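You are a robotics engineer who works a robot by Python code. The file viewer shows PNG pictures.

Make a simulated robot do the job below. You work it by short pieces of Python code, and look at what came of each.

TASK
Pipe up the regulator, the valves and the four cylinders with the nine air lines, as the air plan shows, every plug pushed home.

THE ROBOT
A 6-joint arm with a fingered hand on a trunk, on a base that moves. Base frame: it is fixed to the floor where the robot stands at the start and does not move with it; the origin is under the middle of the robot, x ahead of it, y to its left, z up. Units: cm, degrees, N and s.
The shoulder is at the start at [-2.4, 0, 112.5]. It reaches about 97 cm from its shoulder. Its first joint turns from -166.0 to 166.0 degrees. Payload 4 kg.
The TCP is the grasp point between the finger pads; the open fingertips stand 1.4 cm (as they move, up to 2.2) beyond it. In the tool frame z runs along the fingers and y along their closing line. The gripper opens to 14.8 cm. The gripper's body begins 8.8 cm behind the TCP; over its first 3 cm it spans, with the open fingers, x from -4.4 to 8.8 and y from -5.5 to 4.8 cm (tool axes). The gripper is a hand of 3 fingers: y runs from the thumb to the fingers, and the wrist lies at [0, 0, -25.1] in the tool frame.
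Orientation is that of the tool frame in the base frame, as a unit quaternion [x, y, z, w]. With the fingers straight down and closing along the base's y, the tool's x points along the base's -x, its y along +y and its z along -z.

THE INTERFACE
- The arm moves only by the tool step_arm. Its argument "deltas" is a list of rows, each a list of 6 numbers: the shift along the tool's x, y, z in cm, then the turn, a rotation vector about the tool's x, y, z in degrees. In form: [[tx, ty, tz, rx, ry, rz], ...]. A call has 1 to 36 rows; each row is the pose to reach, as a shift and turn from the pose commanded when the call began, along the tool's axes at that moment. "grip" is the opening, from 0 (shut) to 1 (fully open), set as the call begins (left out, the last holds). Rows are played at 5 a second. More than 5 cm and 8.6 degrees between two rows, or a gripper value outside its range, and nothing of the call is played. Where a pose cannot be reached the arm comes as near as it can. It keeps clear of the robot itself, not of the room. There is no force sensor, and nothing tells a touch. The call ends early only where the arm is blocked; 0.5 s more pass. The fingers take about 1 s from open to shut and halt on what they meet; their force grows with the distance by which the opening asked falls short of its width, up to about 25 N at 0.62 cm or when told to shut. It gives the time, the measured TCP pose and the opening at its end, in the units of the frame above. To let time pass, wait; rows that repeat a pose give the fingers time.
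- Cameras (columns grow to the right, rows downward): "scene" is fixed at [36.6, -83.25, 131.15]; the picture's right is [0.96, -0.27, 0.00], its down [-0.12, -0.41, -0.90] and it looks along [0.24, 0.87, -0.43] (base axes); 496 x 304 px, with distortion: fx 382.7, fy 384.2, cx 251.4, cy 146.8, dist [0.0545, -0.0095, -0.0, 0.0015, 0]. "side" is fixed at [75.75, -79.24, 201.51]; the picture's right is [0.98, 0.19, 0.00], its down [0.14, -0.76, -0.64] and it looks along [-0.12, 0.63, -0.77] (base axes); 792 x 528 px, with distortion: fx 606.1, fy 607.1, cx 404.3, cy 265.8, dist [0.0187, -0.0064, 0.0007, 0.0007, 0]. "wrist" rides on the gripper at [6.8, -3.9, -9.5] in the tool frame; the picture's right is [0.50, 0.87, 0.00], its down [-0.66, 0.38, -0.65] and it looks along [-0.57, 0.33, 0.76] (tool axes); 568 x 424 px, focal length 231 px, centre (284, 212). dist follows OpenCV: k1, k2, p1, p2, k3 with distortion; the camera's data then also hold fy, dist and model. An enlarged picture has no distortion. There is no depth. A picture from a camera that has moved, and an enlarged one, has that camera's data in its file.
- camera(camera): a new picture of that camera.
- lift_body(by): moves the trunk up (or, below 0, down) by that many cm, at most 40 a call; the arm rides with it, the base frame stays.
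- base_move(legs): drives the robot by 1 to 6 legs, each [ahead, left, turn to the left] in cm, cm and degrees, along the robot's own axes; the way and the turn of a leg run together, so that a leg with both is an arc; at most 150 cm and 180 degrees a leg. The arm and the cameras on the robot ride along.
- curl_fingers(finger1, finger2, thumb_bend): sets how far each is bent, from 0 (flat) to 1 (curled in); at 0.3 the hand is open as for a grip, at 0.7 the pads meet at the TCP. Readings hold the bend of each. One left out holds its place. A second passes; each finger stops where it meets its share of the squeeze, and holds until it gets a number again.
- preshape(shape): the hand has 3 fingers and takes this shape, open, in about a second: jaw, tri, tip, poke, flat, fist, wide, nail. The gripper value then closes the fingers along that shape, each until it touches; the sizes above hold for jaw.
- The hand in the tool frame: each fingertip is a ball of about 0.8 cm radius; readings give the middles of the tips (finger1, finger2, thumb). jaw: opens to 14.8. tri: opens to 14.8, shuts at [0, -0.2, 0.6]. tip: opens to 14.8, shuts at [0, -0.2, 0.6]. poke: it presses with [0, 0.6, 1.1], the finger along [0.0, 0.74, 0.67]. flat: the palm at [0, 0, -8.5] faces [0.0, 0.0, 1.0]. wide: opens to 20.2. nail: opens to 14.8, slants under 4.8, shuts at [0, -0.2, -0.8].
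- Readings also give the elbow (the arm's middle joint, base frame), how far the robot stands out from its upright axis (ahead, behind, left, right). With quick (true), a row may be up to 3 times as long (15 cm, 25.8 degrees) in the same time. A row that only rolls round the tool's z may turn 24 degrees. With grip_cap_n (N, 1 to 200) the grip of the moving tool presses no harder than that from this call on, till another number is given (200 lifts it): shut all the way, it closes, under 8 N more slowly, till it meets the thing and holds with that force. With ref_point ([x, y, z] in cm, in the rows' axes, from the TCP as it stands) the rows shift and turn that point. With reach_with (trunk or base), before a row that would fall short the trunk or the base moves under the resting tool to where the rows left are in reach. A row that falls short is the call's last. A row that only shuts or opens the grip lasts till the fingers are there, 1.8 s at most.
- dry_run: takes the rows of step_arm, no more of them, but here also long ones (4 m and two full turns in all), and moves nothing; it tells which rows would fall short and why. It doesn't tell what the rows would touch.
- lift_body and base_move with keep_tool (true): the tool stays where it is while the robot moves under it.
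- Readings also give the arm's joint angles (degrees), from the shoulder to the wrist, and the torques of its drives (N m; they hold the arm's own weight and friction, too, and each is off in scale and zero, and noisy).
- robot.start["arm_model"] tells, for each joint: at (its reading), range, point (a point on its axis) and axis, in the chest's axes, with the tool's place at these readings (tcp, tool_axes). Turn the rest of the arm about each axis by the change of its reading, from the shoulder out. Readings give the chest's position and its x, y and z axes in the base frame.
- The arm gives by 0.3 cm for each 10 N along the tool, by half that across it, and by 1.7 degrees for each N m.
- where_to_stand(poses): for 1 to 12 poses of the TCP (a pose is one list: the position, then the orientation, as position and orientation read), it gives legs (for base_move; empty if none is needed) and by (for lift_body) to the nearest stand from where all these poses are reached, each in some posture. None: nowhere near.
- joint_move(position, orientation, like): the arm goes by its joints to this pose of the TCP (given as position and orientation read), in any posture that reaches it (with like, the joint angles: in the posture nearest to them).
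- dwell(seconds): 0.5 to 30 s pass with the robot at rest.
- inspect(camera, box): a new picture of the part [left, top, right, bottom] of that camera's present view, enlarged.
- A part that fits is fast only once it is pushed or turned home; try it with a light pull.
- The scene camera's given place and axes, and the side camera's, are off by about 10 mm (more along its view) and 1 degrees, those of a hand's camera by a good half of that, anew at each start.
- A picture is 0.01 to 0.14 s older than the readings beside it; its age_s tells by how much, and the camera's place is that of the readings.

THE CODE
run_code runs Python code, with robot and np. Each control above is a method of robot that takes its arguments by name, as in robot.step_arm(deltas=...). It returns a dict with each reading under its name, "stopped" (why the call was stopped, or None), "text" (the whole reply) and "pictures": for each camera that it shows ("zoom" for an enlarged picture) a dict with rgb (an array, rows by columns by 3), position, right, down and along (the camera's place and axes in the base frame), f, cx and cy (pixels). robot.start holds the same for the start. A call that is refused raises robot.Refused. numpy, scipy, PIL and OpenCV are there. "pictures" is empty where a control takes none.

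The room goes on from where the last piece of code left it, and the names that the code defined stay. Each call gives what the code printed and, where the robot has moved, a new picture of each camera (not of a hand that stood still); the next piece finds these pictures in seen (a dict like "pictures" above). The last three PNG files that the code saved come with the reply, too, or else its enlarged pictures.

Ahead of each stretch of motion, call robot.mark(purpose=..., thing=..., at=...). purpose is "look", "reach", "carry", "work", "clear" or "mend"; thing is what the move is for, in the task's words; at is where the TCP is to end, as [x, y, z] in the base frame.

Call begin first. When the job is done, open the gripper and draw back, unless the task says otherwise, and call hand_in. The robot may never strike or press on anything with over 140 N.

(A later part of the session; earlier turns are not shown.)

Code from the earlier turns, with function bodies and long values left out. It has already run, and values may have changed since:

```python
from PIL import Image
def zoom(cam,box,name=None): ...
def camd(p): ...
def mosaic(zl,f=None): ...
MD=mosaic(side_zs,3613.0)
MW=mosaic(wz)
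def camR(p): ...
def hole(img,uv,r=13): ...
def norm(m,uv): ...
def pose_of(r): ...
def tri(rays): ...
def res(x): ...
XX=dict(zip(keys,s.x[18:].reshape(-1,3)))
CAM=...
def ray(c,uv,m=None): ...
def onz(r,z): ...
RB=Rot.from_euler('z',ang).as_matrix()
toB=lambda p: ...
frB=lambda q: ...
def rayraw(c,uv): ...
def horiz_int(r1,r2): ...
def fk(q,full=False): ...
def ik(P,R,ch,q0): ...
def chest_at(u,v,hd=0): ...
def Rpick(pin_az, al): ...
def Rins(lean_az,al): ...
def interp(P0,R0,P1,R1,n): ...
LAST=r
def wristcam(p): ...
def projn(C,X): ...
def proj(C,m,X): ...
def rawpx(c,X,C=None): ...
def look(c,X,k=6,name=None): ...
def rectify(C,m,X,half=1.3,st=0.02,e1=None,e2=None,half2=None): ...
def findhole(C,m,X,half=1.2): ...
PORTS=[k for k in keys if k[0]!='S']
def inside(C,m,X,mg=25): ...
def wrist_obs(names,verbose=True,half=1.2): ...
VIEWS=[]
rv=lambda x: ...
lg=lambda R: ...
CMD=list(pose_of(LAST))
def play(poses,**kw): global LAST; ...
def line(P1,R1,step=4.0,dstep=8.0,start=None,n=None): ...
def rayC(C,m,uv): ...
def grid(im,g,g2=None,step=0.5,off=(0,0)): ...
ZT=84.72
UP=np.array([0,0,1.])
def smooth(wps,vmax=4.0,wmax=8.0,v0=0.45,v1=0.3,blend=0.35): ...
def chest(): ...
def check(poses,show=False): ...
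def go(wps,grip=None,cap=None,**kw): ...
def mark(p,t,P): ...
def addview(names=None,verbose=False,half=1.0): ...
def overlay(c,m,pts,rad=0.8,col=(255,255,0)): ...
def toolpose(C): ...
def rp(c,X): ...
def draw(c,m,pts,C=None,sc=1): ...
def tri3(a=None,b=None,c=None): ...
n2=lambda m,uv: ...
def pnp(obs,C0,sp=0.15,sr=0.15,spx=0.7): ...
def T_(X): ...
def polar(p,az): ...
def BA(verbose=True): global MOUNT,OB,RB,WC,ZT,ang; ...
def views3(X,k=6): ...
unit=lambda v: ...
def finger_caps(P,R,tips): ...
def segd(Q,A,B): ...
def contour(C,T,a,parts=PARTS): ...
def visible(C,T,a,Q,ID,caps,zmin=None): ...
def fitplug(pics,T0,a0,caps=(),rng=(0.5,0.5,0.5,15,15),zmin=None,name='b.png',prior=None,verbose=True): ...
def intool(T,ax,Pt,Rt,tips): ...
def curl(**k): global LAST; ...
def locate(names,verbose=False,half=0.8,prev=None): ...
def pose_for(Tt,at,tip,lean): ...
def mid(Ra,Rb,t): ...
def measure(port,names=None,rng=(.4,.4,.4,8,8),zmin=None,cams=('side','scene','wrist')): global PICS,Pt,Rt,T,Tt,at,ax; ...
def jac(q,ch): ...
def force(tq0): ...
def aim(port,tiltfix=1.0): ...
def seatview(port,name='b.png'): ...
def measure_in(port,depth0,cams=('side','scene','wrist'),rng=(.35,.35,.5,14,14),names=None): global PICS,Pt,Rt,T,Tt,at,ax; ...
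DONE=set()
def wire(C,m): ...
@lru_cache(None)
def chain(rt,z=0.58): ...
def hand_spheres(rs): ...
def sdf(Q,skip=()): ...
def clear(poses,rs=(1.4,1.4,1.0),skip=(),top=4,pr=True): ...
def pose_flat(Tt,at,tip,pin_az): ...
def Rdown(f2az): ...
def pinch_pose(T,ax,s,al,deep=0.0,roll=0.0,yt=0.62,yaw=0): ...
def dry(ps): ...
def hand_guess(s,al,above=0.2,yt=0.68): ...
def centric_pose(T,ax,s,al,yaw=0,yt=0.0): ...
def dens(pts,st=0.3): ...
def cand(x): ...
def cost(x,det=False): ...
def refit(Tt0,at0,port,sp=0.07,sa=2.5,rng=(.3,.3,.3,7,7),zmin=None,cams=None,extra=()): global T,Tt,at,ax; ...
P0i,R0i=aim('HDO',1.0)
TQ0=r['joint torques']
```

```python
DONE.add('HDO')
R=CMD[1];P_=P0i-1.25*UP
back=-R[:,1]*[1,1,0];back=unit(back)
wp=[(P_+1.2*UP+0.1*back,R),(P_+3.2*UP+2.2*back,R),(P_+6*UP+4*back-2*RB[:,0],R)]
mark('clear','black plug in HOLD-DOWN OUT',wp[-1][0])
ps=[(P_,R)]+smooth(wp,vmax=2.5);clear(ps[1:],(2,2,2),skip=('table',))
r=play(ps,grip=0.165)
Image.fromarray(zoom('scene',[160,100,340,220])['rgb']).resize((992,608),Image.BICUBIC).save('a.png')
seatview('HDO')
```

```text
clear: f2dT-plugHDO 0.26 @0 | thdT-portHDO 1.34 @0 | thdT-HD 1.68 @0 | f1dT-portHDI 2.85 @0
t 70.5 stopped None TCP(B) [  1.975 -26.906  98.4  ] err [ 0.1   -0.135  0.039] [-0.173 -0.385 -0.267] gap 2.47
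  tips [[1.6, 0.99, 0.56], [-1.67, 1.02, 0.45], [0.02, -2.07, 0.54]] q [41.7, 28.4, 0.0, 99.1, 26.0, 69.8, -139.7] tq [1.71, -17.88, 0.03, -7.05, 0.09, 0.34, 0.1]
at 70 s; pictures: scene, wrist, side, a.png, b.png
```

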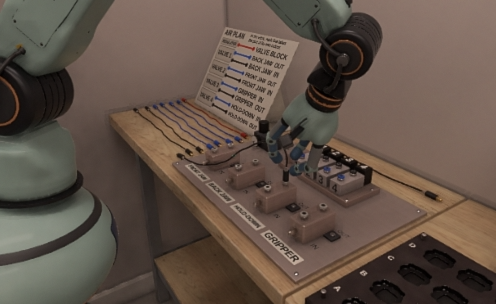

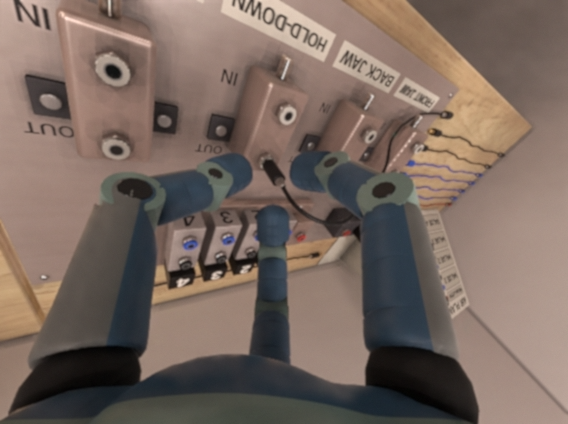

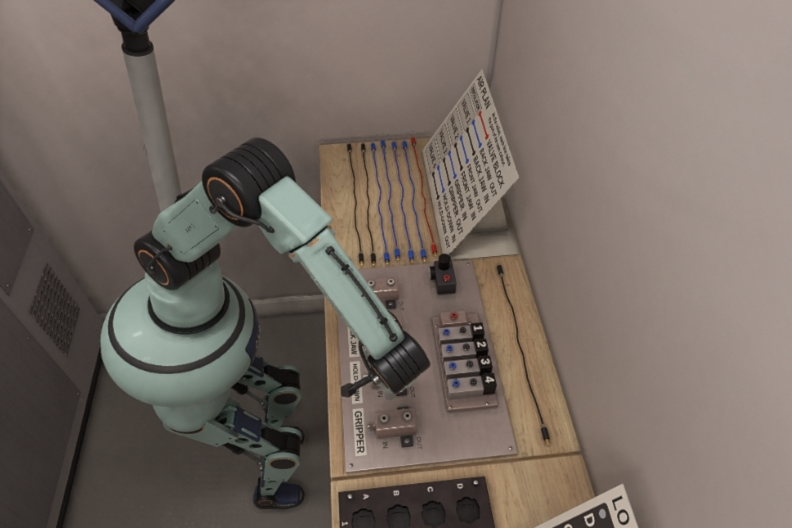

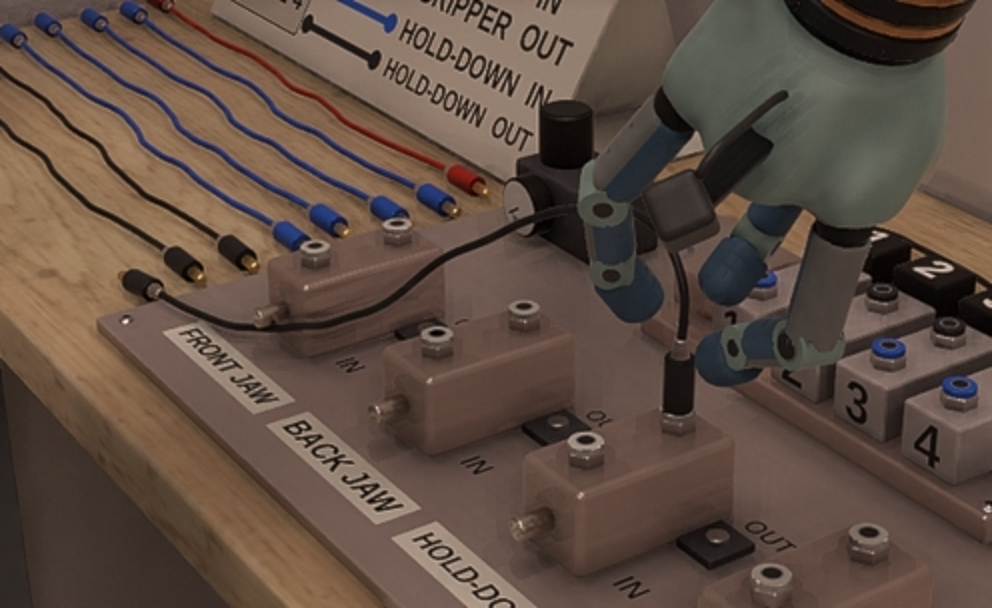

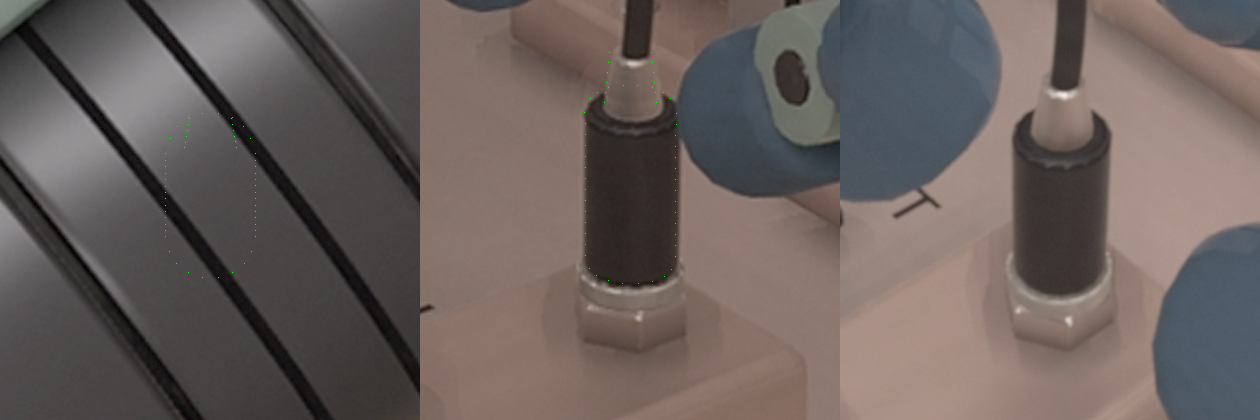

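```python
Pt,Rt=locate(['GRI','GRO','HDI','BJI','BJO','V4b','V4k','V3b','V3k','FJI'])
X=frB([-5.2,11,ZT+.6]);b=look('scene',X,6,'a.png');c=look('wrist',X,6,'c.png')
arm=[]
T,ax=fitplug([(CAM['scene'],b),(CAM['wrist'],c)],frB([-5.9,13.6,ZT+.55]),RB@[0.25,-0.96,0.08],(),rng=(1.2,.4,1.5,15,10))
```

```text
seen ['GRI', 'GRO', 'HDI', 'BJI', 'V4b', 'V4k', 'V3b', 'V3k', 'FJI']
pnp 9 maxerr 0.32 bad []
true-cmd [-0.078 -0.13  -0.021] [-0.092 -0.25  -0.222]
fit x [-0.493 -0.097  0.969  8.336  0.73 ] score [0.51, 0.46] n [68, 58] tip(B) [-5.007 12.812 85.599] axis(B) [ 0.109 -0.99   0.092]
at 70 s; pictures: a.png, c.png, b.png
```

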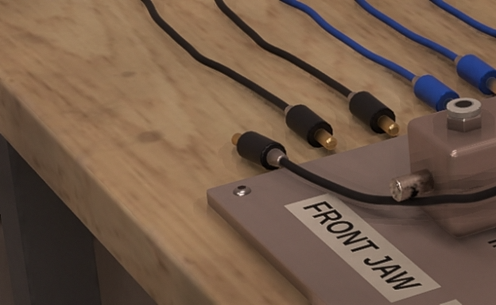

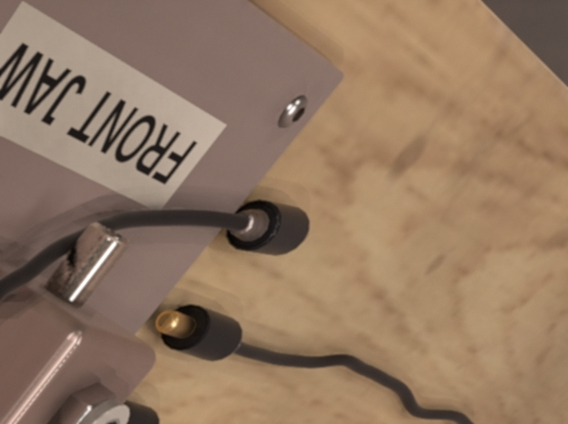

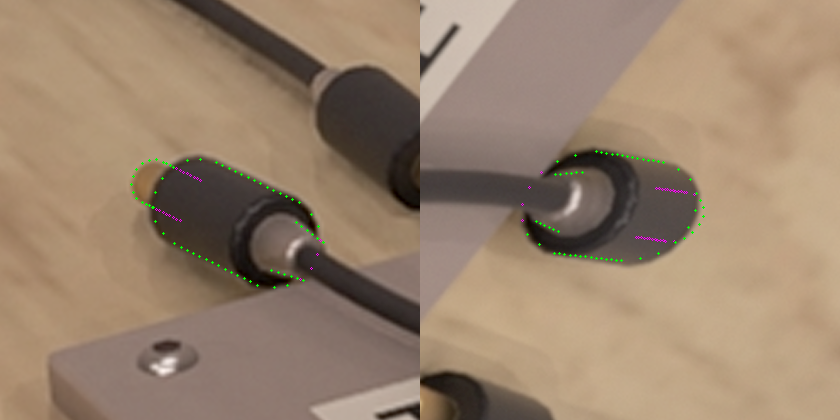

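```python
Tk,ak=T.copy(),ax.copy()
STORE={}
for nm,u,v in (('k2',-1.8,9.85),('k3',1.2,9.55),('b1',4.55,9.45),('b2',7.35,10.35),('b3',10.78,9.5),('b4',13.83,9.45),('red',16.75,10.8)):
    t_,a_=fitplug([(CAM['side'],MD),(VIEWS[0]['C'],MW)],frB([u,v,ZT+.6]),RB[:,1],(),rng=(.4,.15,.5,6,3),name=None);STORE[nm]=(toB(t_),a_@RB)
LOOSE=dict(STORE)
for al in (50,58,65,72):
  for s_ in (2.5,3.0):
   for yw in (0,12):
    P,R=pinch_pose(Tk,ak,s_,al,-0.05,0,0.7,yw);print(al,s_,yw,end=' ');clear([(P,R)],(1.8,1.8,2.2),skip=('table',),top=3)
```

```text
fit x [ 0.033 -0.013 -0.209 -0.918 -0.421] score [0.49, 0.41] n [78, 82] tip(B) [-1.748  9.642 85.679] axis(B) [-0.016  1.    -0.007]
fit x [ 0.039 -0.03  -0.228  0.413  0.023] score [0.48, 0.4] n [78, 84] tip(B) [ 1.23   9.322 85.652] axis(B) [0.007 1.    0.   ]
fit x [ 0.038 -0.039 -0.171 -0.168  0.184] score [0.39, 0.35] n [78, 84] tip(B) [ 4.592  9.279 85.639] axis(B) [-0.003  1.     0.003]
fit x [ 0.037 -0.03  -0.096 -0.009 -0.151] score [0.4, 0.35] n [78, 84] tip(B) [ 7.387 10.254 85.655] axis(B) [-0.     1.    -0.003]
fit x [ 0.008 -0.03  -0.222 -0.27  -0.182] score [0.4, 0.34] n [78, 84] tip(B) [10.794  9.278 85.657] axis(B) [-0.005  1.    -0.003]
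fit x [ 0.051 -0.021 -0.171 -0.006 -0.635] score [0.39, 0.35] n [78, 84] tip(B) [13.881  9.279 85.675] axis(B) [-0.     1.    -0.011]
fit x [ 0.078 -0.03  -0.112 -0.282 -0.148] score [0.44, 0.34] n [78, 84] tip(B) [16.834 10.688 85.655] axis(B) [-0.005  1.    -0.003]
50 2.5 0 clear: f1d-loosek2 -0.39 @0 | f2d-board -0.28 @0 | f1m-loosek3 1.72 @0
50 2.5 12 clear: f1d-loosek2 -0.60 @0 | f2d-board -0.44 @0 | f1m-loosek3 1.26 @0
50 3.0 0 clear: f2d-board -0.39 @0 | f1d-loosek2 -0.15 @0 | f1d-loosek3 1.86 @0
50 3.0 12 clear: f2d-board -0.55 @0 | f1d-loosek2 -0.47 @0 | f1m-loosek3 1.36 @0
58 2.5 0 clear: f1d-loosek2 -0.33 @0 | f2d-board -0.05 @0 | f1m-loosek3 1.82 @0
58 2.5 12 clear: f1d-loosek2 -0.43 @0 | f2d-board -0.26 @0 | f1m-loosek3 1.46 @0
58 3.0 0 clear: f2d-board -0.23 @0 | f1d-loosek2 -0.11 @0 | f1d-loosek3 1.91 @0
58 3.0 12 clear: f2d-board -0.43 @0 | f1d-loosek2 -0.39 @0 | f1m-loosek3 1.52 @0
65 2.5 0 clear: f1d-loosek2 -0.27 @0 | f2d-board 0.11 @0 | f1d-loosek3 1.88 @0
65 2.5 12 clear: f1d-loosek2 -0.32 @0 | f2d-board -0.11 @0 | f1d-loosek3 1.59 @0
65 3.0 0 clear: f2d-board -0.13 @0 | f1d-loosek2 -0.08 @0 | f1d-loosek3 1.95 @0
65 3.0 12 clear: f2d-board -0.32 @0 | f1d-loosek2 -0.31 @0 | f1m-loosek3 1.68 @0
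72 2.5 0 clear: f1d-loosek2 -0.20 @0 | f2d-board 0.27 @0 | f1d-loosek3 1.95 @0
72 2.5 12 clear: f1d-loosek2 -0.24 @0 | f2d-board -0.01 @0 | f1d-loosek3 1.66 @0
72 3.0 0 clear: f1d-loosek2 -0.04 @0 | f2d-board -0.02 @0 | f1d-loosek3 2.00 @0
72 3.0 12 clear: f2d-board -0.23 @0 | f1d-loosek2 -0.23 @0 | f1d-loosek3 1.80 @0
at 70 s; pictures: none, as the robot has not moved
```

```python
for al,s_,yw,dp in ((54,2.9,-6,-0.12),(56,2.9,-6,-0.1),(56,2.8,-6,-0.1)):
    P,R=pinch_pose(Tk,ak,s_,al,dp,0,0.7,yw);print(al,s_,yw,end=' ');clear([(P,R)],(1.8,1.8,2.2),skip=(),top=4)
Pp,Rp=pinch_pose(Tk,ak,2.9,54,-0.12,0,0.7,-6)
LINES={'k1':dens([(4.6,-22.4,94),(4.5,-22,97.5),(3.5,-18,100.3),(1.5,-12,98),(-1,-6,92.5),(-3.5,0,87),(-4.3,5,86.1),(-4.5,8.4,86)])}
def rollto(Ra,Rb,t,sgn):
    """orientation between Ra and Rb, tool z by the short way, roll in direction sgn"""
    w=np.cross(Ra[:,2],Rb[:,2]);an=np.degrees(np.arctan2(np.linalg.norm(w),Ra[:,2]@Rb[:,2]));w=unit(w+1e-12)
    ro=lg((rv(w*an)@Ra).T@Rb)[2]
    if sgn and np.sign(ro)!=sgn: ro+=360*sgn
    return rv(w*an*t)@Ra@rv([0,0,ro*t])
R=CMD[1]
for sg in (1,-1):
    wp=[(frB([-7,-23,102]),rollto(R,Rp,0.25,sg)),(frB([-9,-8,102]),rollto(R,Rp,0.55,sg)),(frB([-7,7,96]),rollto(R,Rp,0.88,sg)),(Pp+3*UP,Rp)]
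    ps=smooth(wp,vmax=4.5,wmax=8.3);print(sg,check(ps));clear(ps,(2,2,2),skip=('table',))
```

```text
54 2.9 -6 clear: f2d-board -0.13 @0 | f1dT-table -0.05 @0 | f1d-loosek2 0.04 @0 | f1d-loosek3 2.12 @0
56 2.9 -6 clear: f2d-board -0.10 @0 | f1dT-table -0.06 @0 | f1d-loosek2 0.04 @0 | f1d-loosek3 2.12 @0
56 2.8 -6 clear: f1dT-table -0.07 @0 | f2d-board -0.05 @0 | f1d-loosek2 -0.02 @0 | f1d-loosek3 2.09 @0
rows 23 ik err 0.00 min [  -4.    1.    0.  101.   26.   32. -136.] max [ 45.  27.   0. 142.  71.  70.  27.] end [ -4.  20.   0. 139.  71.  32.  27.]
1 True
clear: f1dT-loosek2 2.22 @22 | f1dT-linek1 2.45 @22 | f2dT-board 2.48 @22 | f1m-FJ 3.75 @22
rows 25 ik err 0.00 min [  -4.    1.    0.  101.   26.   32. -333.] max [  45.   27.    0.  142.   71.   70. -144.] end [  -4.   20.    0.  139.   71.   32. -333.]
-1 False
clear: f1dT-loosek2 2.22 @24 | f1dT-linek1 2.45 @24 | f2dT-board 2.48 @24 | f1m-FJ 3.62 @23
at 70 s; pictures: none, as the robot has not moved
```

```python
Pp,Rp=pinch_pose(Tk,ak,2.85,54,-0.12,0,0.7,-5)
wp=[(frB([-7,-23,102]),rollto(R,Rp,0.25,1)),(frB([-9,-8,102]),rollto(R,Rp,0.55,1)),(frB([-7,7,96]),rollto(R,Rp,0.88,1)),(Pp+2.4*UP,Rp)]
mark('reach','other plug of the first black air line',Pp)
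r=go(wp,grip=0.14,cap=200,vmax=4.5,wmax=8.3)
def sight(T0,a0,names,cams=('side','scene','wrist'),rng=(.5,.3,.6,10,8),name='b.png'):
    global Pt,Rt,PICS
    Pt,Rt=locate(names);X=T0+2*a0
    PICS={c:(look(c,X) if c!='wrist' else look(c,X,4)) for c in cams}
    caps=[(A,B,r-0.05) for A,B,r in finger_caps(Pt,Rt,LAST['fingertips'])]
    return fitplug([(CAM[c],PICS[c]) for c in cams],T0,a0,caps,rng=rng,name=name)
T,ax=sight(Tk,ak,['FJI','FJO','REG','BJI','BJO','VB'])
```

```text
rows 23 ik err 0.00 min [  -4.    1.    0.  101.   26.   32. -136.] max [ 45.  27.   0. 142.  71.  70.  25.] end [ -4.  21.   0. 139.  71.  32.  25.]
t 75.5 stopped None TCP(B) [-4.554 10.294 89.3  ] err [ 0.15  -0.045  0.114] [0.089 0.208 0.017] gap 2.03
  tips [[1.52, 0.91, 0.56], [-1.56, 0.97, 0.61], [0.15, -1.74, 0.62]] q [-4.0, 21.0, 0.0, 138.3, 70.9, 32.1, 25.6] tq [0.55, -13.95, -0.25, -3.68, 0.13, 0.39, 0.05]
seen ['FJI']
pnp 1 maxerr 0.04 bad []
true-cmd [ 0.169 -0.147 -0.051] [-0.069  0.085 -0.175]
fit x [-0.053 -0.086 -0.079  1.533  1.766] score [0.11, 0.5, 0.39] n [25, 54, 51] tip(B) [-4.929 12.888 85.47 ] axis(B) [ 0.082 -0.989  0.123]
at 75 s; pictures: scene, wrist, side, b.png
```

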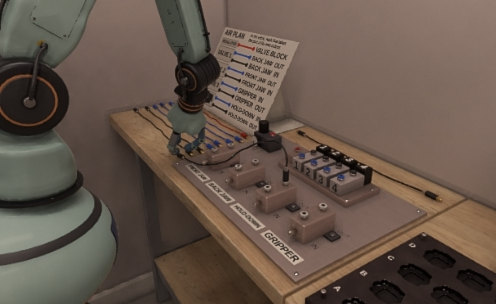

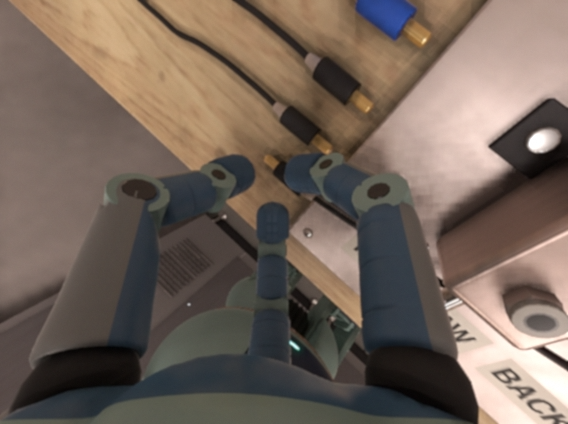

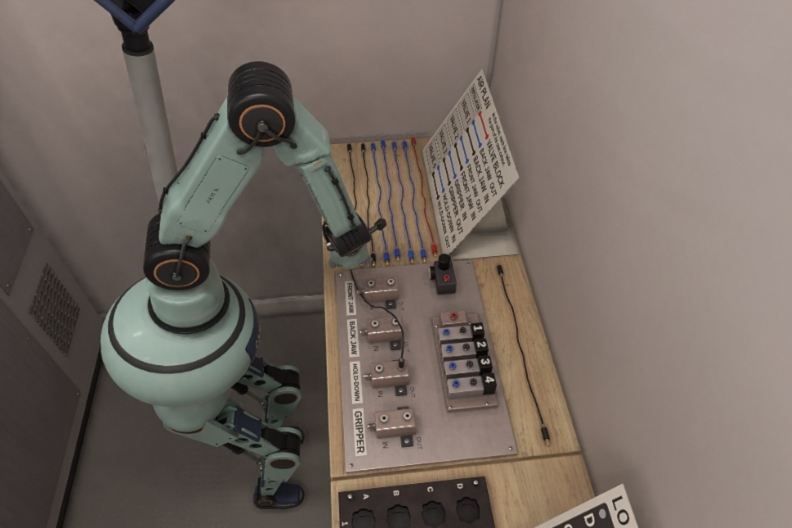

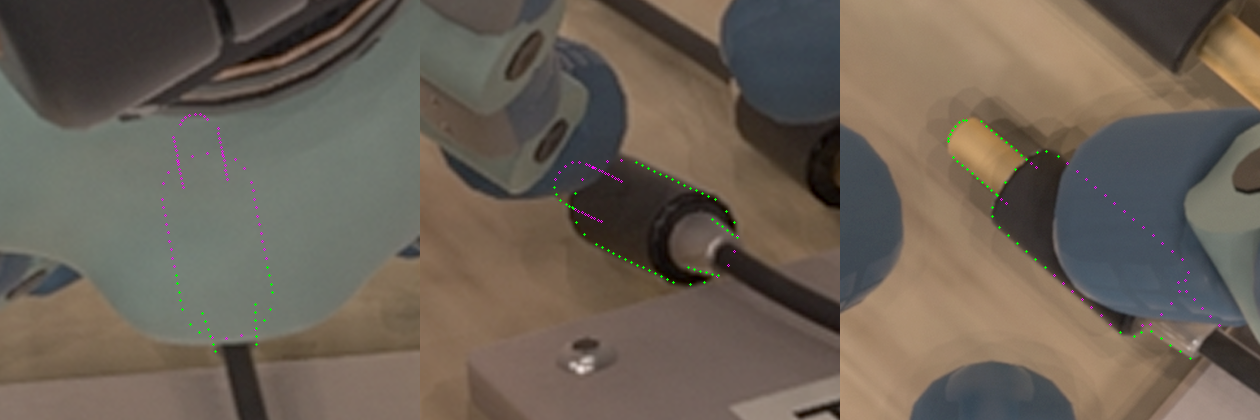

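```python
off=Pt-CMD[0];off[2]=0
Pp,Rp=pinch_pose(T,ax,2.9,53,-0.03,0,0.7,-4);Pp=Pp-off*0.8
TQ0=LAST['joint torques']
r=play([(Pp+h*UP,Rp) for h in (1.5,0.6,0.15,0)]);print('F',force(TQ0))
r=curl(finger1=0.76,finger2=0.76,thumb_bend=0.655);print('F',force(TQ0))
_=zoom('wrist',[190,110,360,237],'c.png');_=look('scene',T+2*ax,6,'a.png')
```

```text
t 76.7 stopped None TCP(B) [-4.759 10.513 86.83 ] err [0.072 0.026 0.174] [-0.028  0.162 -0.095] gap 2.05
  tips [[1.62, 0.83, 0.45], [-1.45, 0.82, 0.63], [0.15, -1.74, 0.62]] q [-4.8, 25.0, 0.0, 138.5, 78.3, 30.0, 18.3] tq [0.03, -13.26, -0.19, -2.82, 0.04, 0.05, 0.02]
F [ 0.645 -0.208  3.361]
t 77.6 None bend [0.68, 0.68, 0.66] tips [[1.25, 0.49, 0.49], [-1.19, 0.45, 0.47], [-0.03, -1.63, 0.66]] err [-0.048  0.042  0.044] tq [-0.23, -15.16, -0.13, -3.07, 0.05, 0.39, 0.02]
F [ 0.906  0.721 -1.164]
at 78 s; pictures: scene, wrist, side, c.png, a.png
```

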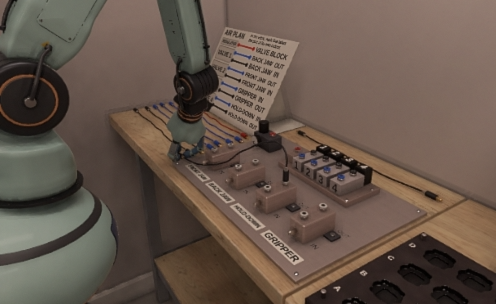

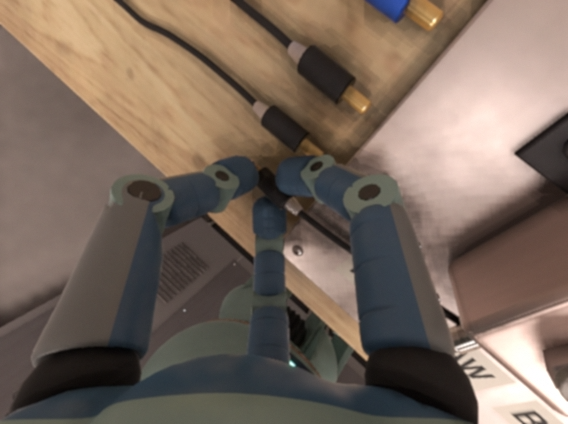

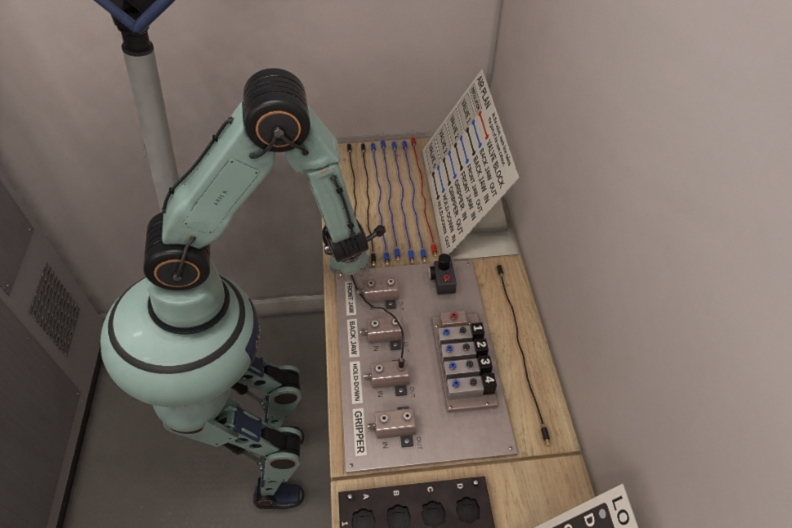

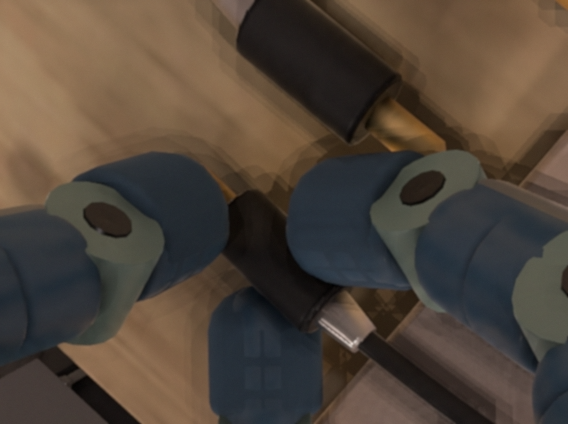

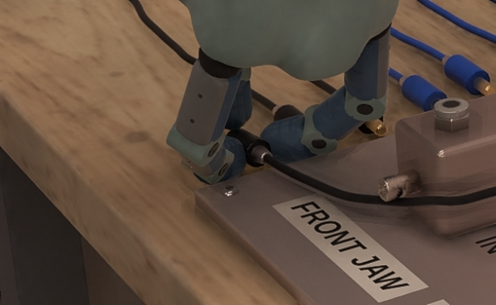

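```python
mark('carry','first black air line to valve 4, black port',XX['V4k']+3*UP)
R=CMD[1];P_=CMD[0].copy()
r=play([(P_+UP*h,R) for h in (0.4,1.4,2.8,3.8)])
Tt,at=hand_guess(2.9,54,0.2,0.5)
measure('FJI',['FJI','FJO','BJI','BJO','REG'],rng=(.4,.5,.5,10,14),cams=('scene','wrist'))
```

```text
t 78.8 stopped None TCP(B) [-4.892 10.523 90.46 ] err [-0.061  0.035  0.004] [-0.023 -0.011  0.112] gap 1.0
  tips [[1.2, 0.51, 0.5], [-1.19, 0.45, 0.47], [-0.03, -1.63, 0.66]] q [-4.8, 18.2, 0.0, 139.0, 68.4, 31.7, 29.7] tq [0.33, -12.61, 0.18, -4.24, 0.01, 0.46, 0.12]
seen ['FJI']
pnp 1 maxerr 0.01 bad []
true-cmd [ 0.024 -0.258 -0.073] [ 0.139 -0.088  0.085]
fit x [-0.005  0.167  0.047 -1.304  0.463] score [0.57, 0.46] n [18, 17] tip(B) [-4.867 12.88  89.363] axis(B) [ 0.037 -0.993  0.111]
tip in tool [-0.022 -1.783  2.211] axis [ 0.023  0.804 -0.594] alpha 53.55007984352301
  s 2.89 dist 1.16 x 1.16 above 0.01
  s 2.80 dist 1.23 x -1.23 above 0.07
  s 1.04 dist 1.16 x -0.03 above 1.16
moved in hand [-0.022 -0.054 -0.155] 1.3834348380325259  tip-port [-4.867 12.88  -1.47 ] tilt [  2.113 -56.903]
at 79 s; pictures: scene, wrist, side, b.png
```

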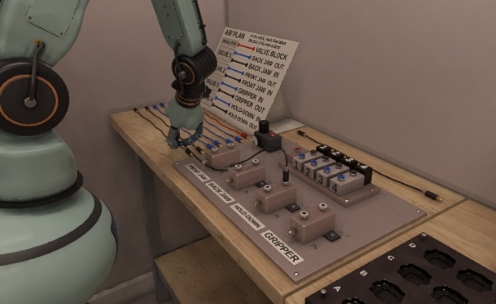

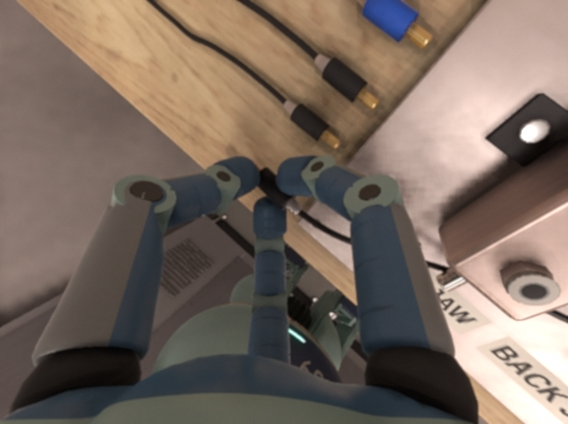

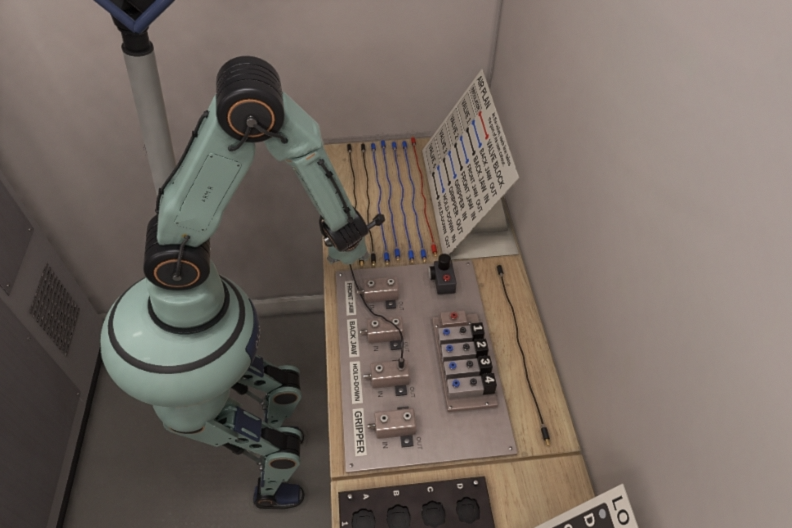

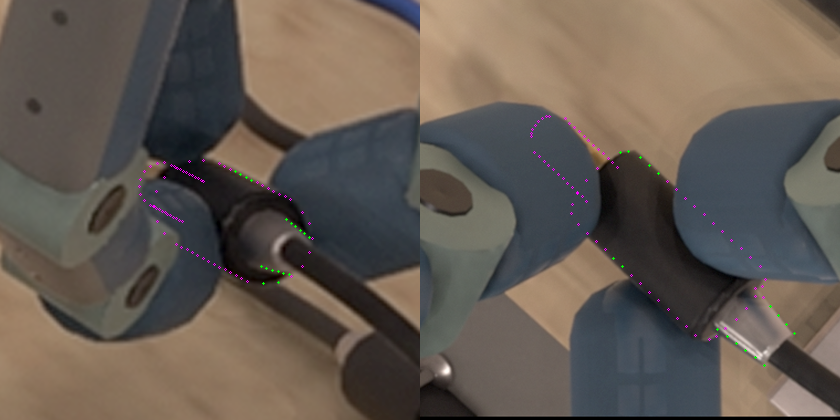

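```python
r=curl(thumb_bend=0.692)
Tt,at=hand_guess(2.85,42,0.05,0.5)
measure('FJI',['FJI','FJO','BJI','BJO','REG'],rng=(.3,.5,.4,8,18),cams=('scene','wrist'))
```

```text
t 79.9 None bend [0.71, 0.71, 0.69] tips [[0.7, 0.45, 0.18], [-0.66, 0.47, 0.37], [0.0, -0.9, 0.6]] err [-0.039  0.039 -0.016] tq [0.16, -13.36, -0.07, -3.65, 0.1, 0.34, 0.08]
seen ['FJI']
pnp 1 maxerr 0.01 bad []
true-cmd [ 0.047 -0.264 -0.078] [ 0.165 -0.048  0.083]
fit x [ -0.109   0.058   0.35   -6.136 -17.806] score [0.41, 0.2] n [20, 11] tip(B) [-4.828 12.475 89.29 ] axis(B) [ 0.116 -0.993  0.011]
tip in tool [-0.013 -1.402  2.071] axis [ 0.101  0.855 -0.508] alpha 59.444568867348686
  s 2.62 dist 0.81 x 0.45 above 0.68
  s 2.40 dist 1.03 x -0.89 above 0.50
  s 1.18 dist 1.01 x -0.11 above 1.00
moved in hand [-0.013 -0.032 -0.58 ] 18.19606069439595  tip-port [-4.828 12.475 -1.544] tilt [  6.631 -56.907]
at 80 s; pictures: scene, wrist, side, b.png
```

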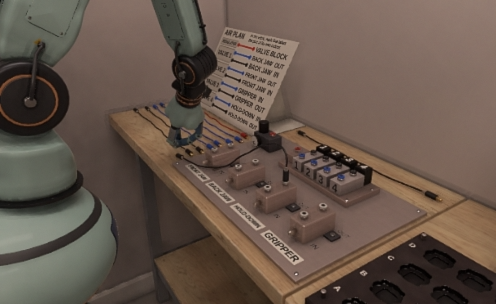

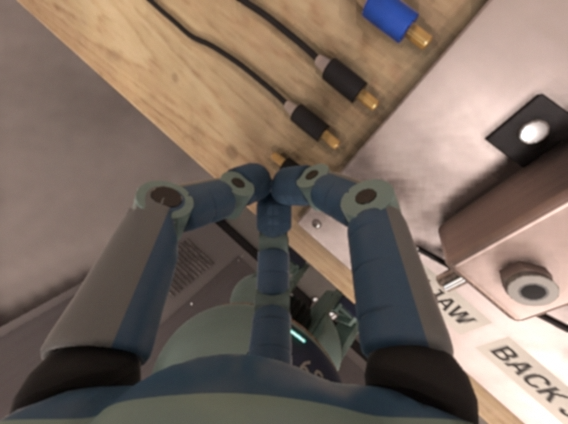

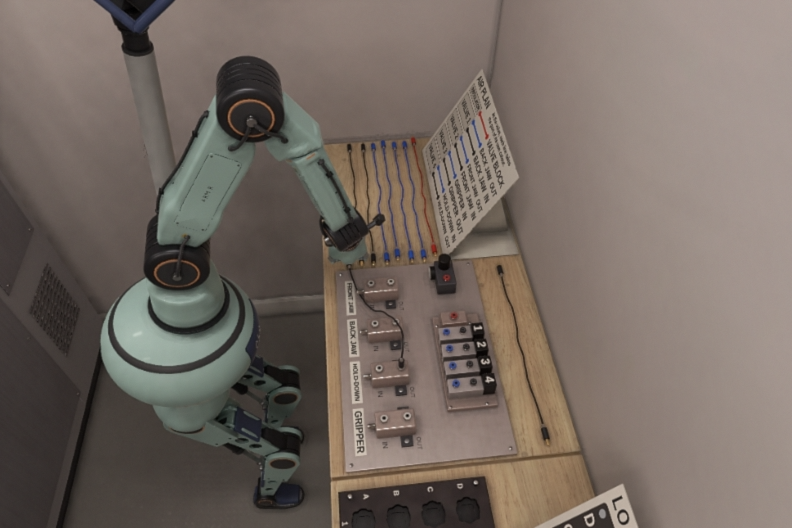

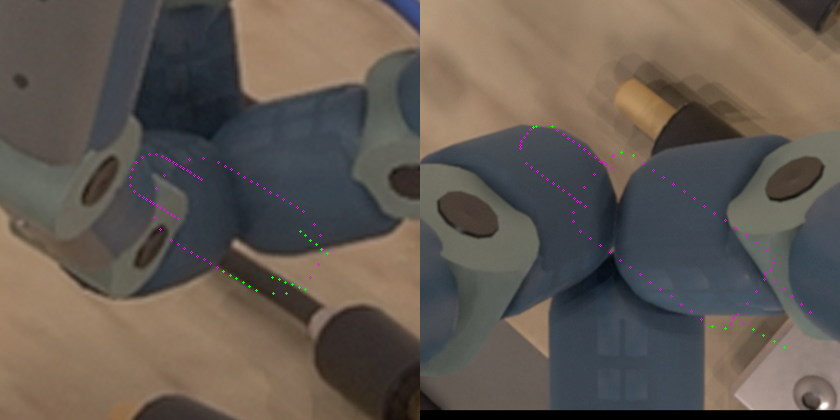

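```python
mark('mend','dropped black plug',Pp)
r=curl(finger1=0.64,finger2=0.64,thumb_bend=0.85)
T,ax=sight(frB([-4.93,12.89,85.47]),RB@[0.08,-0.99,0.12],['FJI'],cams=('scene','wrist'),rng=(.8,.3,1.0,14,8))
_=zoom('wrist',[100,100,440,354],'c.png');_=look('scene',CMD[0]+1.5*UP,5,'a.png')
```

```text
t 81.2 None bend [0.64, 0.64, 0.89] tips [[1.63, 0.85, 0.57], [-1.58, 1.0, 0.62], [-0.02, 1.55, -1.58]] err [-0.039  0.039 -0.016] tq [0.14, -13.31, 0.13, -4.07, 0.11, 0.27, 0.08]
seen ['FJI']
pnp 1 maxerr 0.01 bad []
true-cmd [ 0.047 -0.264 -0.078] [ 0.165 -0.048  0.083]
fit x [ 0.285  0.052 -0.077 -0.275  0.711] score [0.42, 0.35] n [66, 39] tip(B) [-5.226 12.947 85.498] axis(B) [ 0.085 -0.988  0.132]
at 81 s; pictures: scene, wrist, side, b.png, c.png, a.png
```

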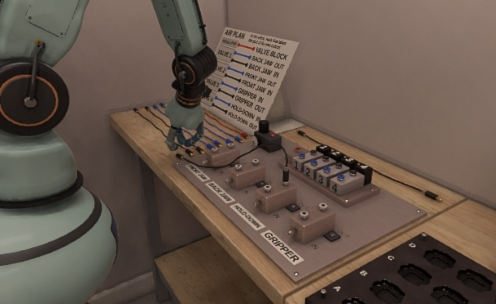

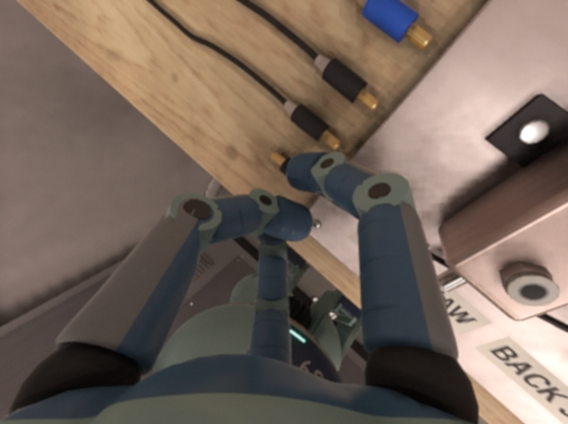

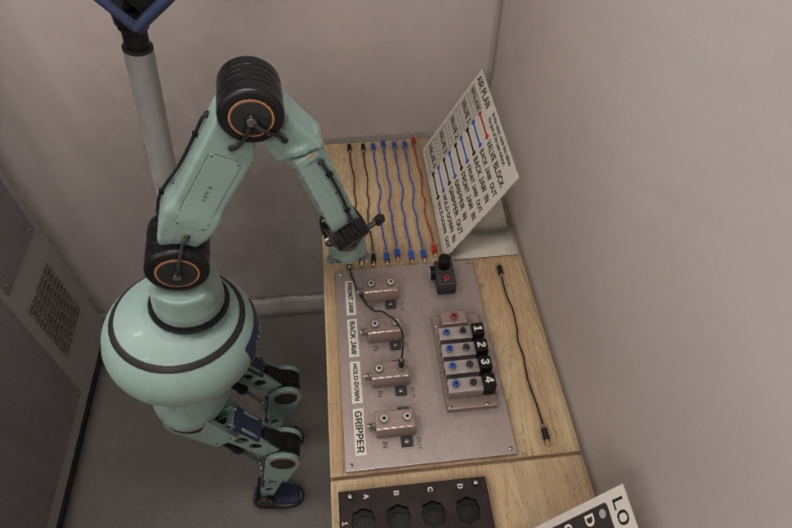

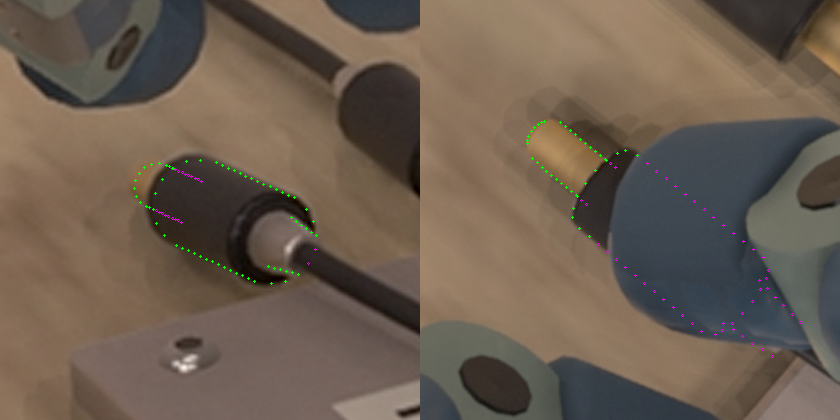

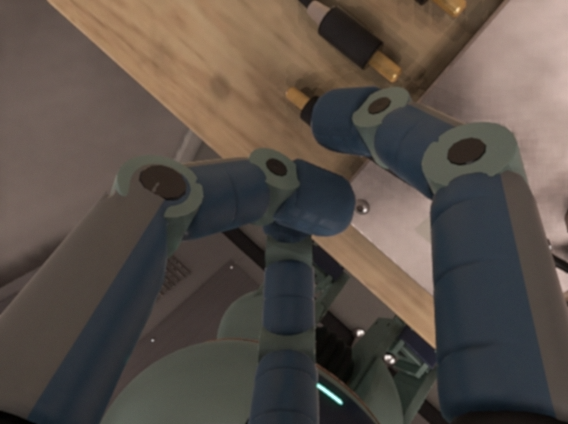

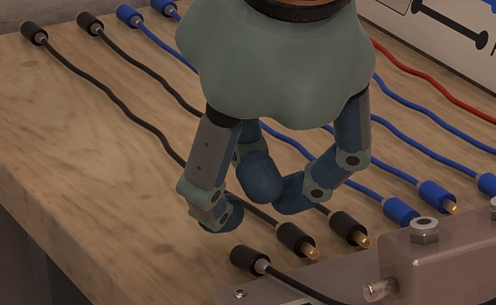

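```python
r=curl(thumb_bend=0.91)
off=np.array([0.1,-0.18,0])@RB.T
Pp,Rp=pinch_pose(T,ax,3.0,53,0.0,0,0.6,-4);Pp=Pp-off
TQ0=LAST['joint torques']
r=play([(Pp+h*UP,Rp) for h in (2.8,1.5,0.6,0.15,0)]);print('F',force(TQ0))
r=curl(finger1=0.76,finger2=0.76);print('F',force(TQ0))
mark('carry','first black air line to valve 4, black port',XX['V4k']+3*UP)
R=CMD[1];P_=CMD[0].copy()
r=play([(P_+UP*h,R) for h in (0.4,1.4,2.8,3.8)])
Tt,at=hand_guess(2.9,54,0.05,0.5)
measure('FJI',['FJI'],rng=(.4,.5,.5,10,14),cams=('scene','wrist'))
```

```text
t 82.5 None bend [0.64, 0.64, 0.92] tips [[1.63, 0.85, 0.57], [-1.58, 1.0, 0.62], [-0.08, 2.14, -2.51]] err [-0.039  0.039 -0.016] tq [0.02, -13.42, -0.08, -4.13, 0.03, 0.26, 0.08]
t 84.0 stopped None TCP(B) [-4.948 10.373 86.79 ] err [ 0.128 -0.059  0.148] [-0.105 -0.107 -0.224] gap 2.04
  tips [[1.59, 0.78, 0.43], [-1.53, 0.88, 0.5], [0.03, 2.22, -2.27]] q [-5.1, 24.6, 0.0, 138.9, 78.5, 29.2, 18.2] tq [0.02, -12.53, -0.4, -2.69, -0.16, -0.08, 0.12]
F [1.671 0.908 2.33 ]
t 85.1 None bend [0.67, 0.68, 0.93] tips [[1.22, 0.55, 0.46], [-1.19, 0.62, 0.5], [0.03, 2.22, -2.27]] err [ 0.105 -0.032  0.018] tq [0.17, -14.2, -0.47, -3.07, -0.02, 0.31, 0.02]
F [ 1.493  1.482 -2.215]
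t 86.3 stopped None TCP(B) [-4.916 10.478 90.53 ] err [0.16  0.046 0.088] [ 0.001 -0.151 -0.119] gap 1.93
  tips [[1.23, 0.8, 0.47], [-1.19, 0.62, 0.5], [0.03, 2.22, -2.27]] q [-5.4, 18.0, 0.0, 139.3, 68.4, 30.9, 30.1] tq [0.35, -12.64, -0.48, -4.23, 0.08, 0.35, 0.12]
seen ['FJI']
pnp 1 maxerr 0.03 bad []
true-cmd [ 0.218 -0.111 -0.109] [-0.177 -0.214 -0.255]
fit x [ 0.038  0.123 -0.228 -0.501 -2.946] score [0.42, 0.4] n [13, 54] tip(B) [-4.936 13.248 89.417] axis(B) [ 0.019 -0.998  0.067]
tip in tool [-0.048 -2.108  2.229] axis [ 0.009  0.838 -0.545] alpha 56.94646837405837
  s 3.41 dist 1.25 x 1.25 above -0.11
  s 3.22 dist 1.17 x -1.17 above -0.04
  s 6.08 dist 1.41 x 0.03 above 1.41
moved in hand [-0.048 -0.291 -0.016] 2.9854313041462084  tip-port [-4.936 13.248 -1.417] tilt [  1.117 -57.156]
at 86 s; pictures: scene, wrist, side, b.png
```

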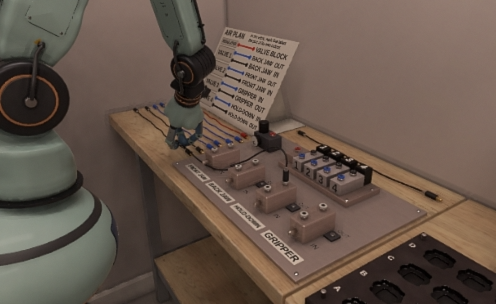

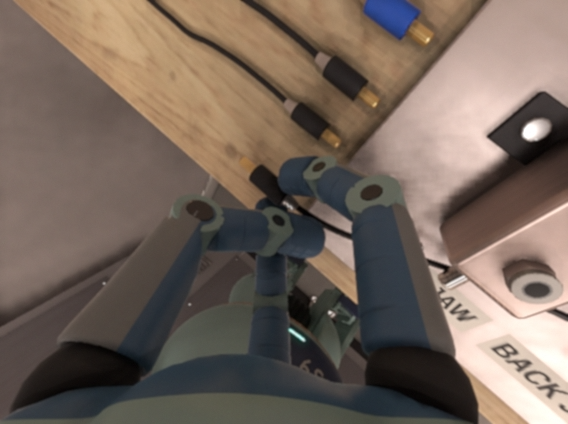

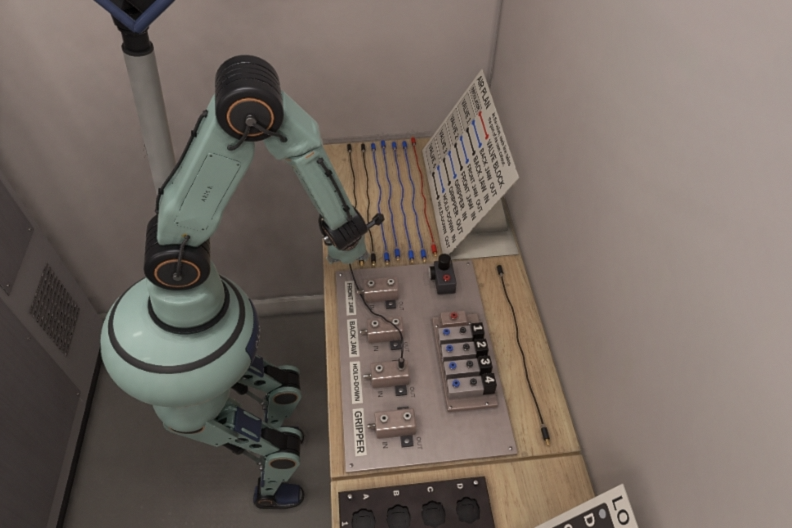

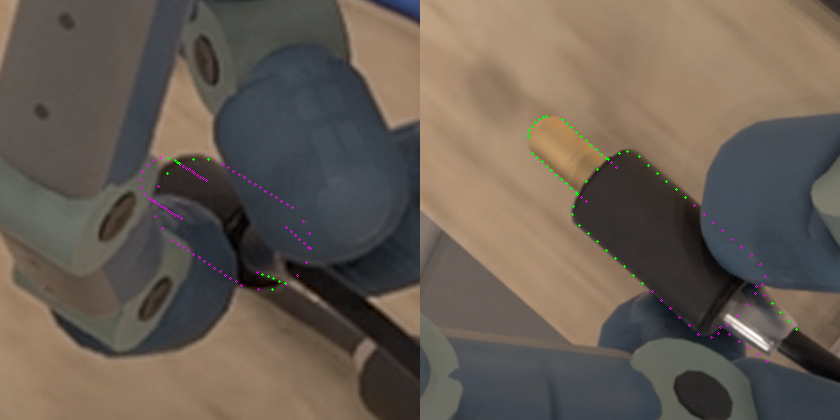

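```python
def hand_spheres(rs):
    S=[];N=[]
    for nm,rt,az in zip(('f1','f2','th'),rs,(30,150,-90)):
        e=np.array([np.cos(np.radians(az)),np.sin(np.radians(az))]);J=chain(round(rt,2)) if rt>0 else tuckchain()
        for i,n in ((0,5),(1,4),(2,5)):
            for t in np.linspace(0,1,n,endpoint=(i==2)):
                j=J[i]+(J[i+1]-J[i])*t;S.append([*(j[0]*e),j[1],(1.1,1.0,0.92-0.12*t)[i]]);N.append(nm+'pmd'[i]+('T' if i==2 and t==1 else ''))
        S.append([*(3.2*e),-10.2,1.7]);N.append('palm')
    for z,r in ((-12.6,3.9),(-16,3.9),(-19,4.0),(-25.1,6.0)): S.append([0,0,z,r]);N.append('wrist%d'%z)
    S.append([7.26,-4.16,-10.1,2.0]);N.append('cam');S.append([5.2,-3,-10.6,1.0]);N.append('camarm')
    return np.array(S),N
tuckchain=lambda:chain(-2.2,-2.35)
print(tuckchain())
Ph,Rh=pose_for(Tt,at,XX['V4k']+0.9*UP,66);R=CMD[1]
LINES={}
wp=[(frB([-1,6,97]),mid(R,Rh,0.3)),(frB([10,-4,100]),mid(R,Rh,0.62)),(frB([17,-17,99.5]),mid(R,Rh,0.9)),(Ph+2.2*UP,Rh),(Ph,Rh)]
ps=smooth(wp,vmax=3.5,wmax=7);print(check(ps));_=clear(ps+[(Ph-2.2*UP,Rh)],(1.4,1.4,-1),skip=('table',),top=6)
```

```text
[[ 3.7   -9.35 ]
 [ 2.902 -3.959]
 [-0.005 -2.196]
 [-2.2   -2.35 ]]
rows 18 ik err 0.00 min [-14.  10.   0.  65. -51.  29.  42.] max [  3.  55.   0. 138.  59.  86. 133.] end [  3.  55.   0.  65. -51.  85. 132.]
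True
clear: thm-sol3 0.16 @18 | thp-sol2 0.66 @18 | f1dT-sol4 1.07 @18 | f2dT-portV4k 1.20 @18 | thm-portV3k 1.21 @18 | thm-V3 1.47 @18
at 86 s; pictures: none, as the robot has not moved
```

```python
Ph,Rh=pose_for(Tt,at,XX['V4k']+0.9*UP,74)
wp=[(frB([-1,6,97]),mid(R,Rh,0.3)),(frB([10,-4,100]),mid(R,Rh,0.62)),(frB([17,-17,99.5]),mid(R,Rh,0.9)),(Ph+2.2*UP,Rh),(Ph,Rh)]
clear([(Ph-2.2*UP,Rh)],(1.4,1.4,-1),skip=('table',))
r=go(wp,vmax=3.5,wmax=7)
def measure(port,names=None,rng=(.4,.4,.4,8,8),zmin=None,cams=('side','scene','wrist'),sp=0.15,sa=5):
    global Pt,Rt,PICS
    names=names or [k for k in sorted(PORTS,key=lambda k:np.linalg.norm(XX[k]-XX[port])) if k not in DONE][:9]
    Pt,Rt=locate(names)
    X=Pt+Rt@(Tt+1.2*at)
    PICS={c:(look(c,X) if c!='wrist' else look(c,X,4)) for c in cams}
    refit(Tt.copy(),at.copy(),port,sp,sa,rng,zmin)
measure('V4k')
```

```text
clear: thm-sol3 0.18 @0 | thp-sol2 0.56 @0 | thm-portV3k 0.90 @0 | f1dT-sol4 1.04 @0
rows 18 ik err 0.00 min [-14.   9.   0.  74. -56.  29.  41.] max [  2.  51.   0. 138.  59.  78. 133.] end [  2.  51.   0.  74. -56.  77. 133.]
t 90.4 stopped None TCP(B) [ 19.036 -27.097  95.02 ] err [-0.086 -0.179  0.202] [-0.061 -0.093 -0.115] gap 1.92
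  tips [[0.67, 0.76, 0.22], [-0.67, 0.61, 0.25], [-0.03, 2.19, -2.57]] q [2.0, 50.5, 0.0, 74.2, -56.1, 77.5, 133.4] tq [0.57, -24.15, -0.08, -7.13, -0.75, 0.4, 0.05]
seen ['V4k', 'V4b', 'V3k', 'V3b', 'V2k', 'V2b']
pnp 6 maxerr 0.77 bad []
true-cmd [ 0.094 -0.282  0.217] [ 0.11   0.006 -0.087]
fit x [-0.052  0.105  0.237  1.83  -4.255] score [0.18, 0.24, 0.12] n [36, 55, 49] tip(B) [ 19.185 -27.967  92.292] axis(B) [-0.074  0.03   0.997]
tip in tool [ 0.165 -1.89   2.125] axis [-0.071  0.831 -0.552] alpha 56.488796187888106
  s 3.22 dist 0.75 x 0.73 above 0.12
  s 3.17 dist 0.64 x -0.61 above 0.18
  s 6.00 dist 1.67 x 0.23 above 1.65
moved in hand [ 0.213  0.218 -0.104] 4.621840358620167  tip-port [ 0.287 -0.366  1.357] tilt [-4.235  1.714]
at 90 s; pictures: scene, wrist, side, b.png
```

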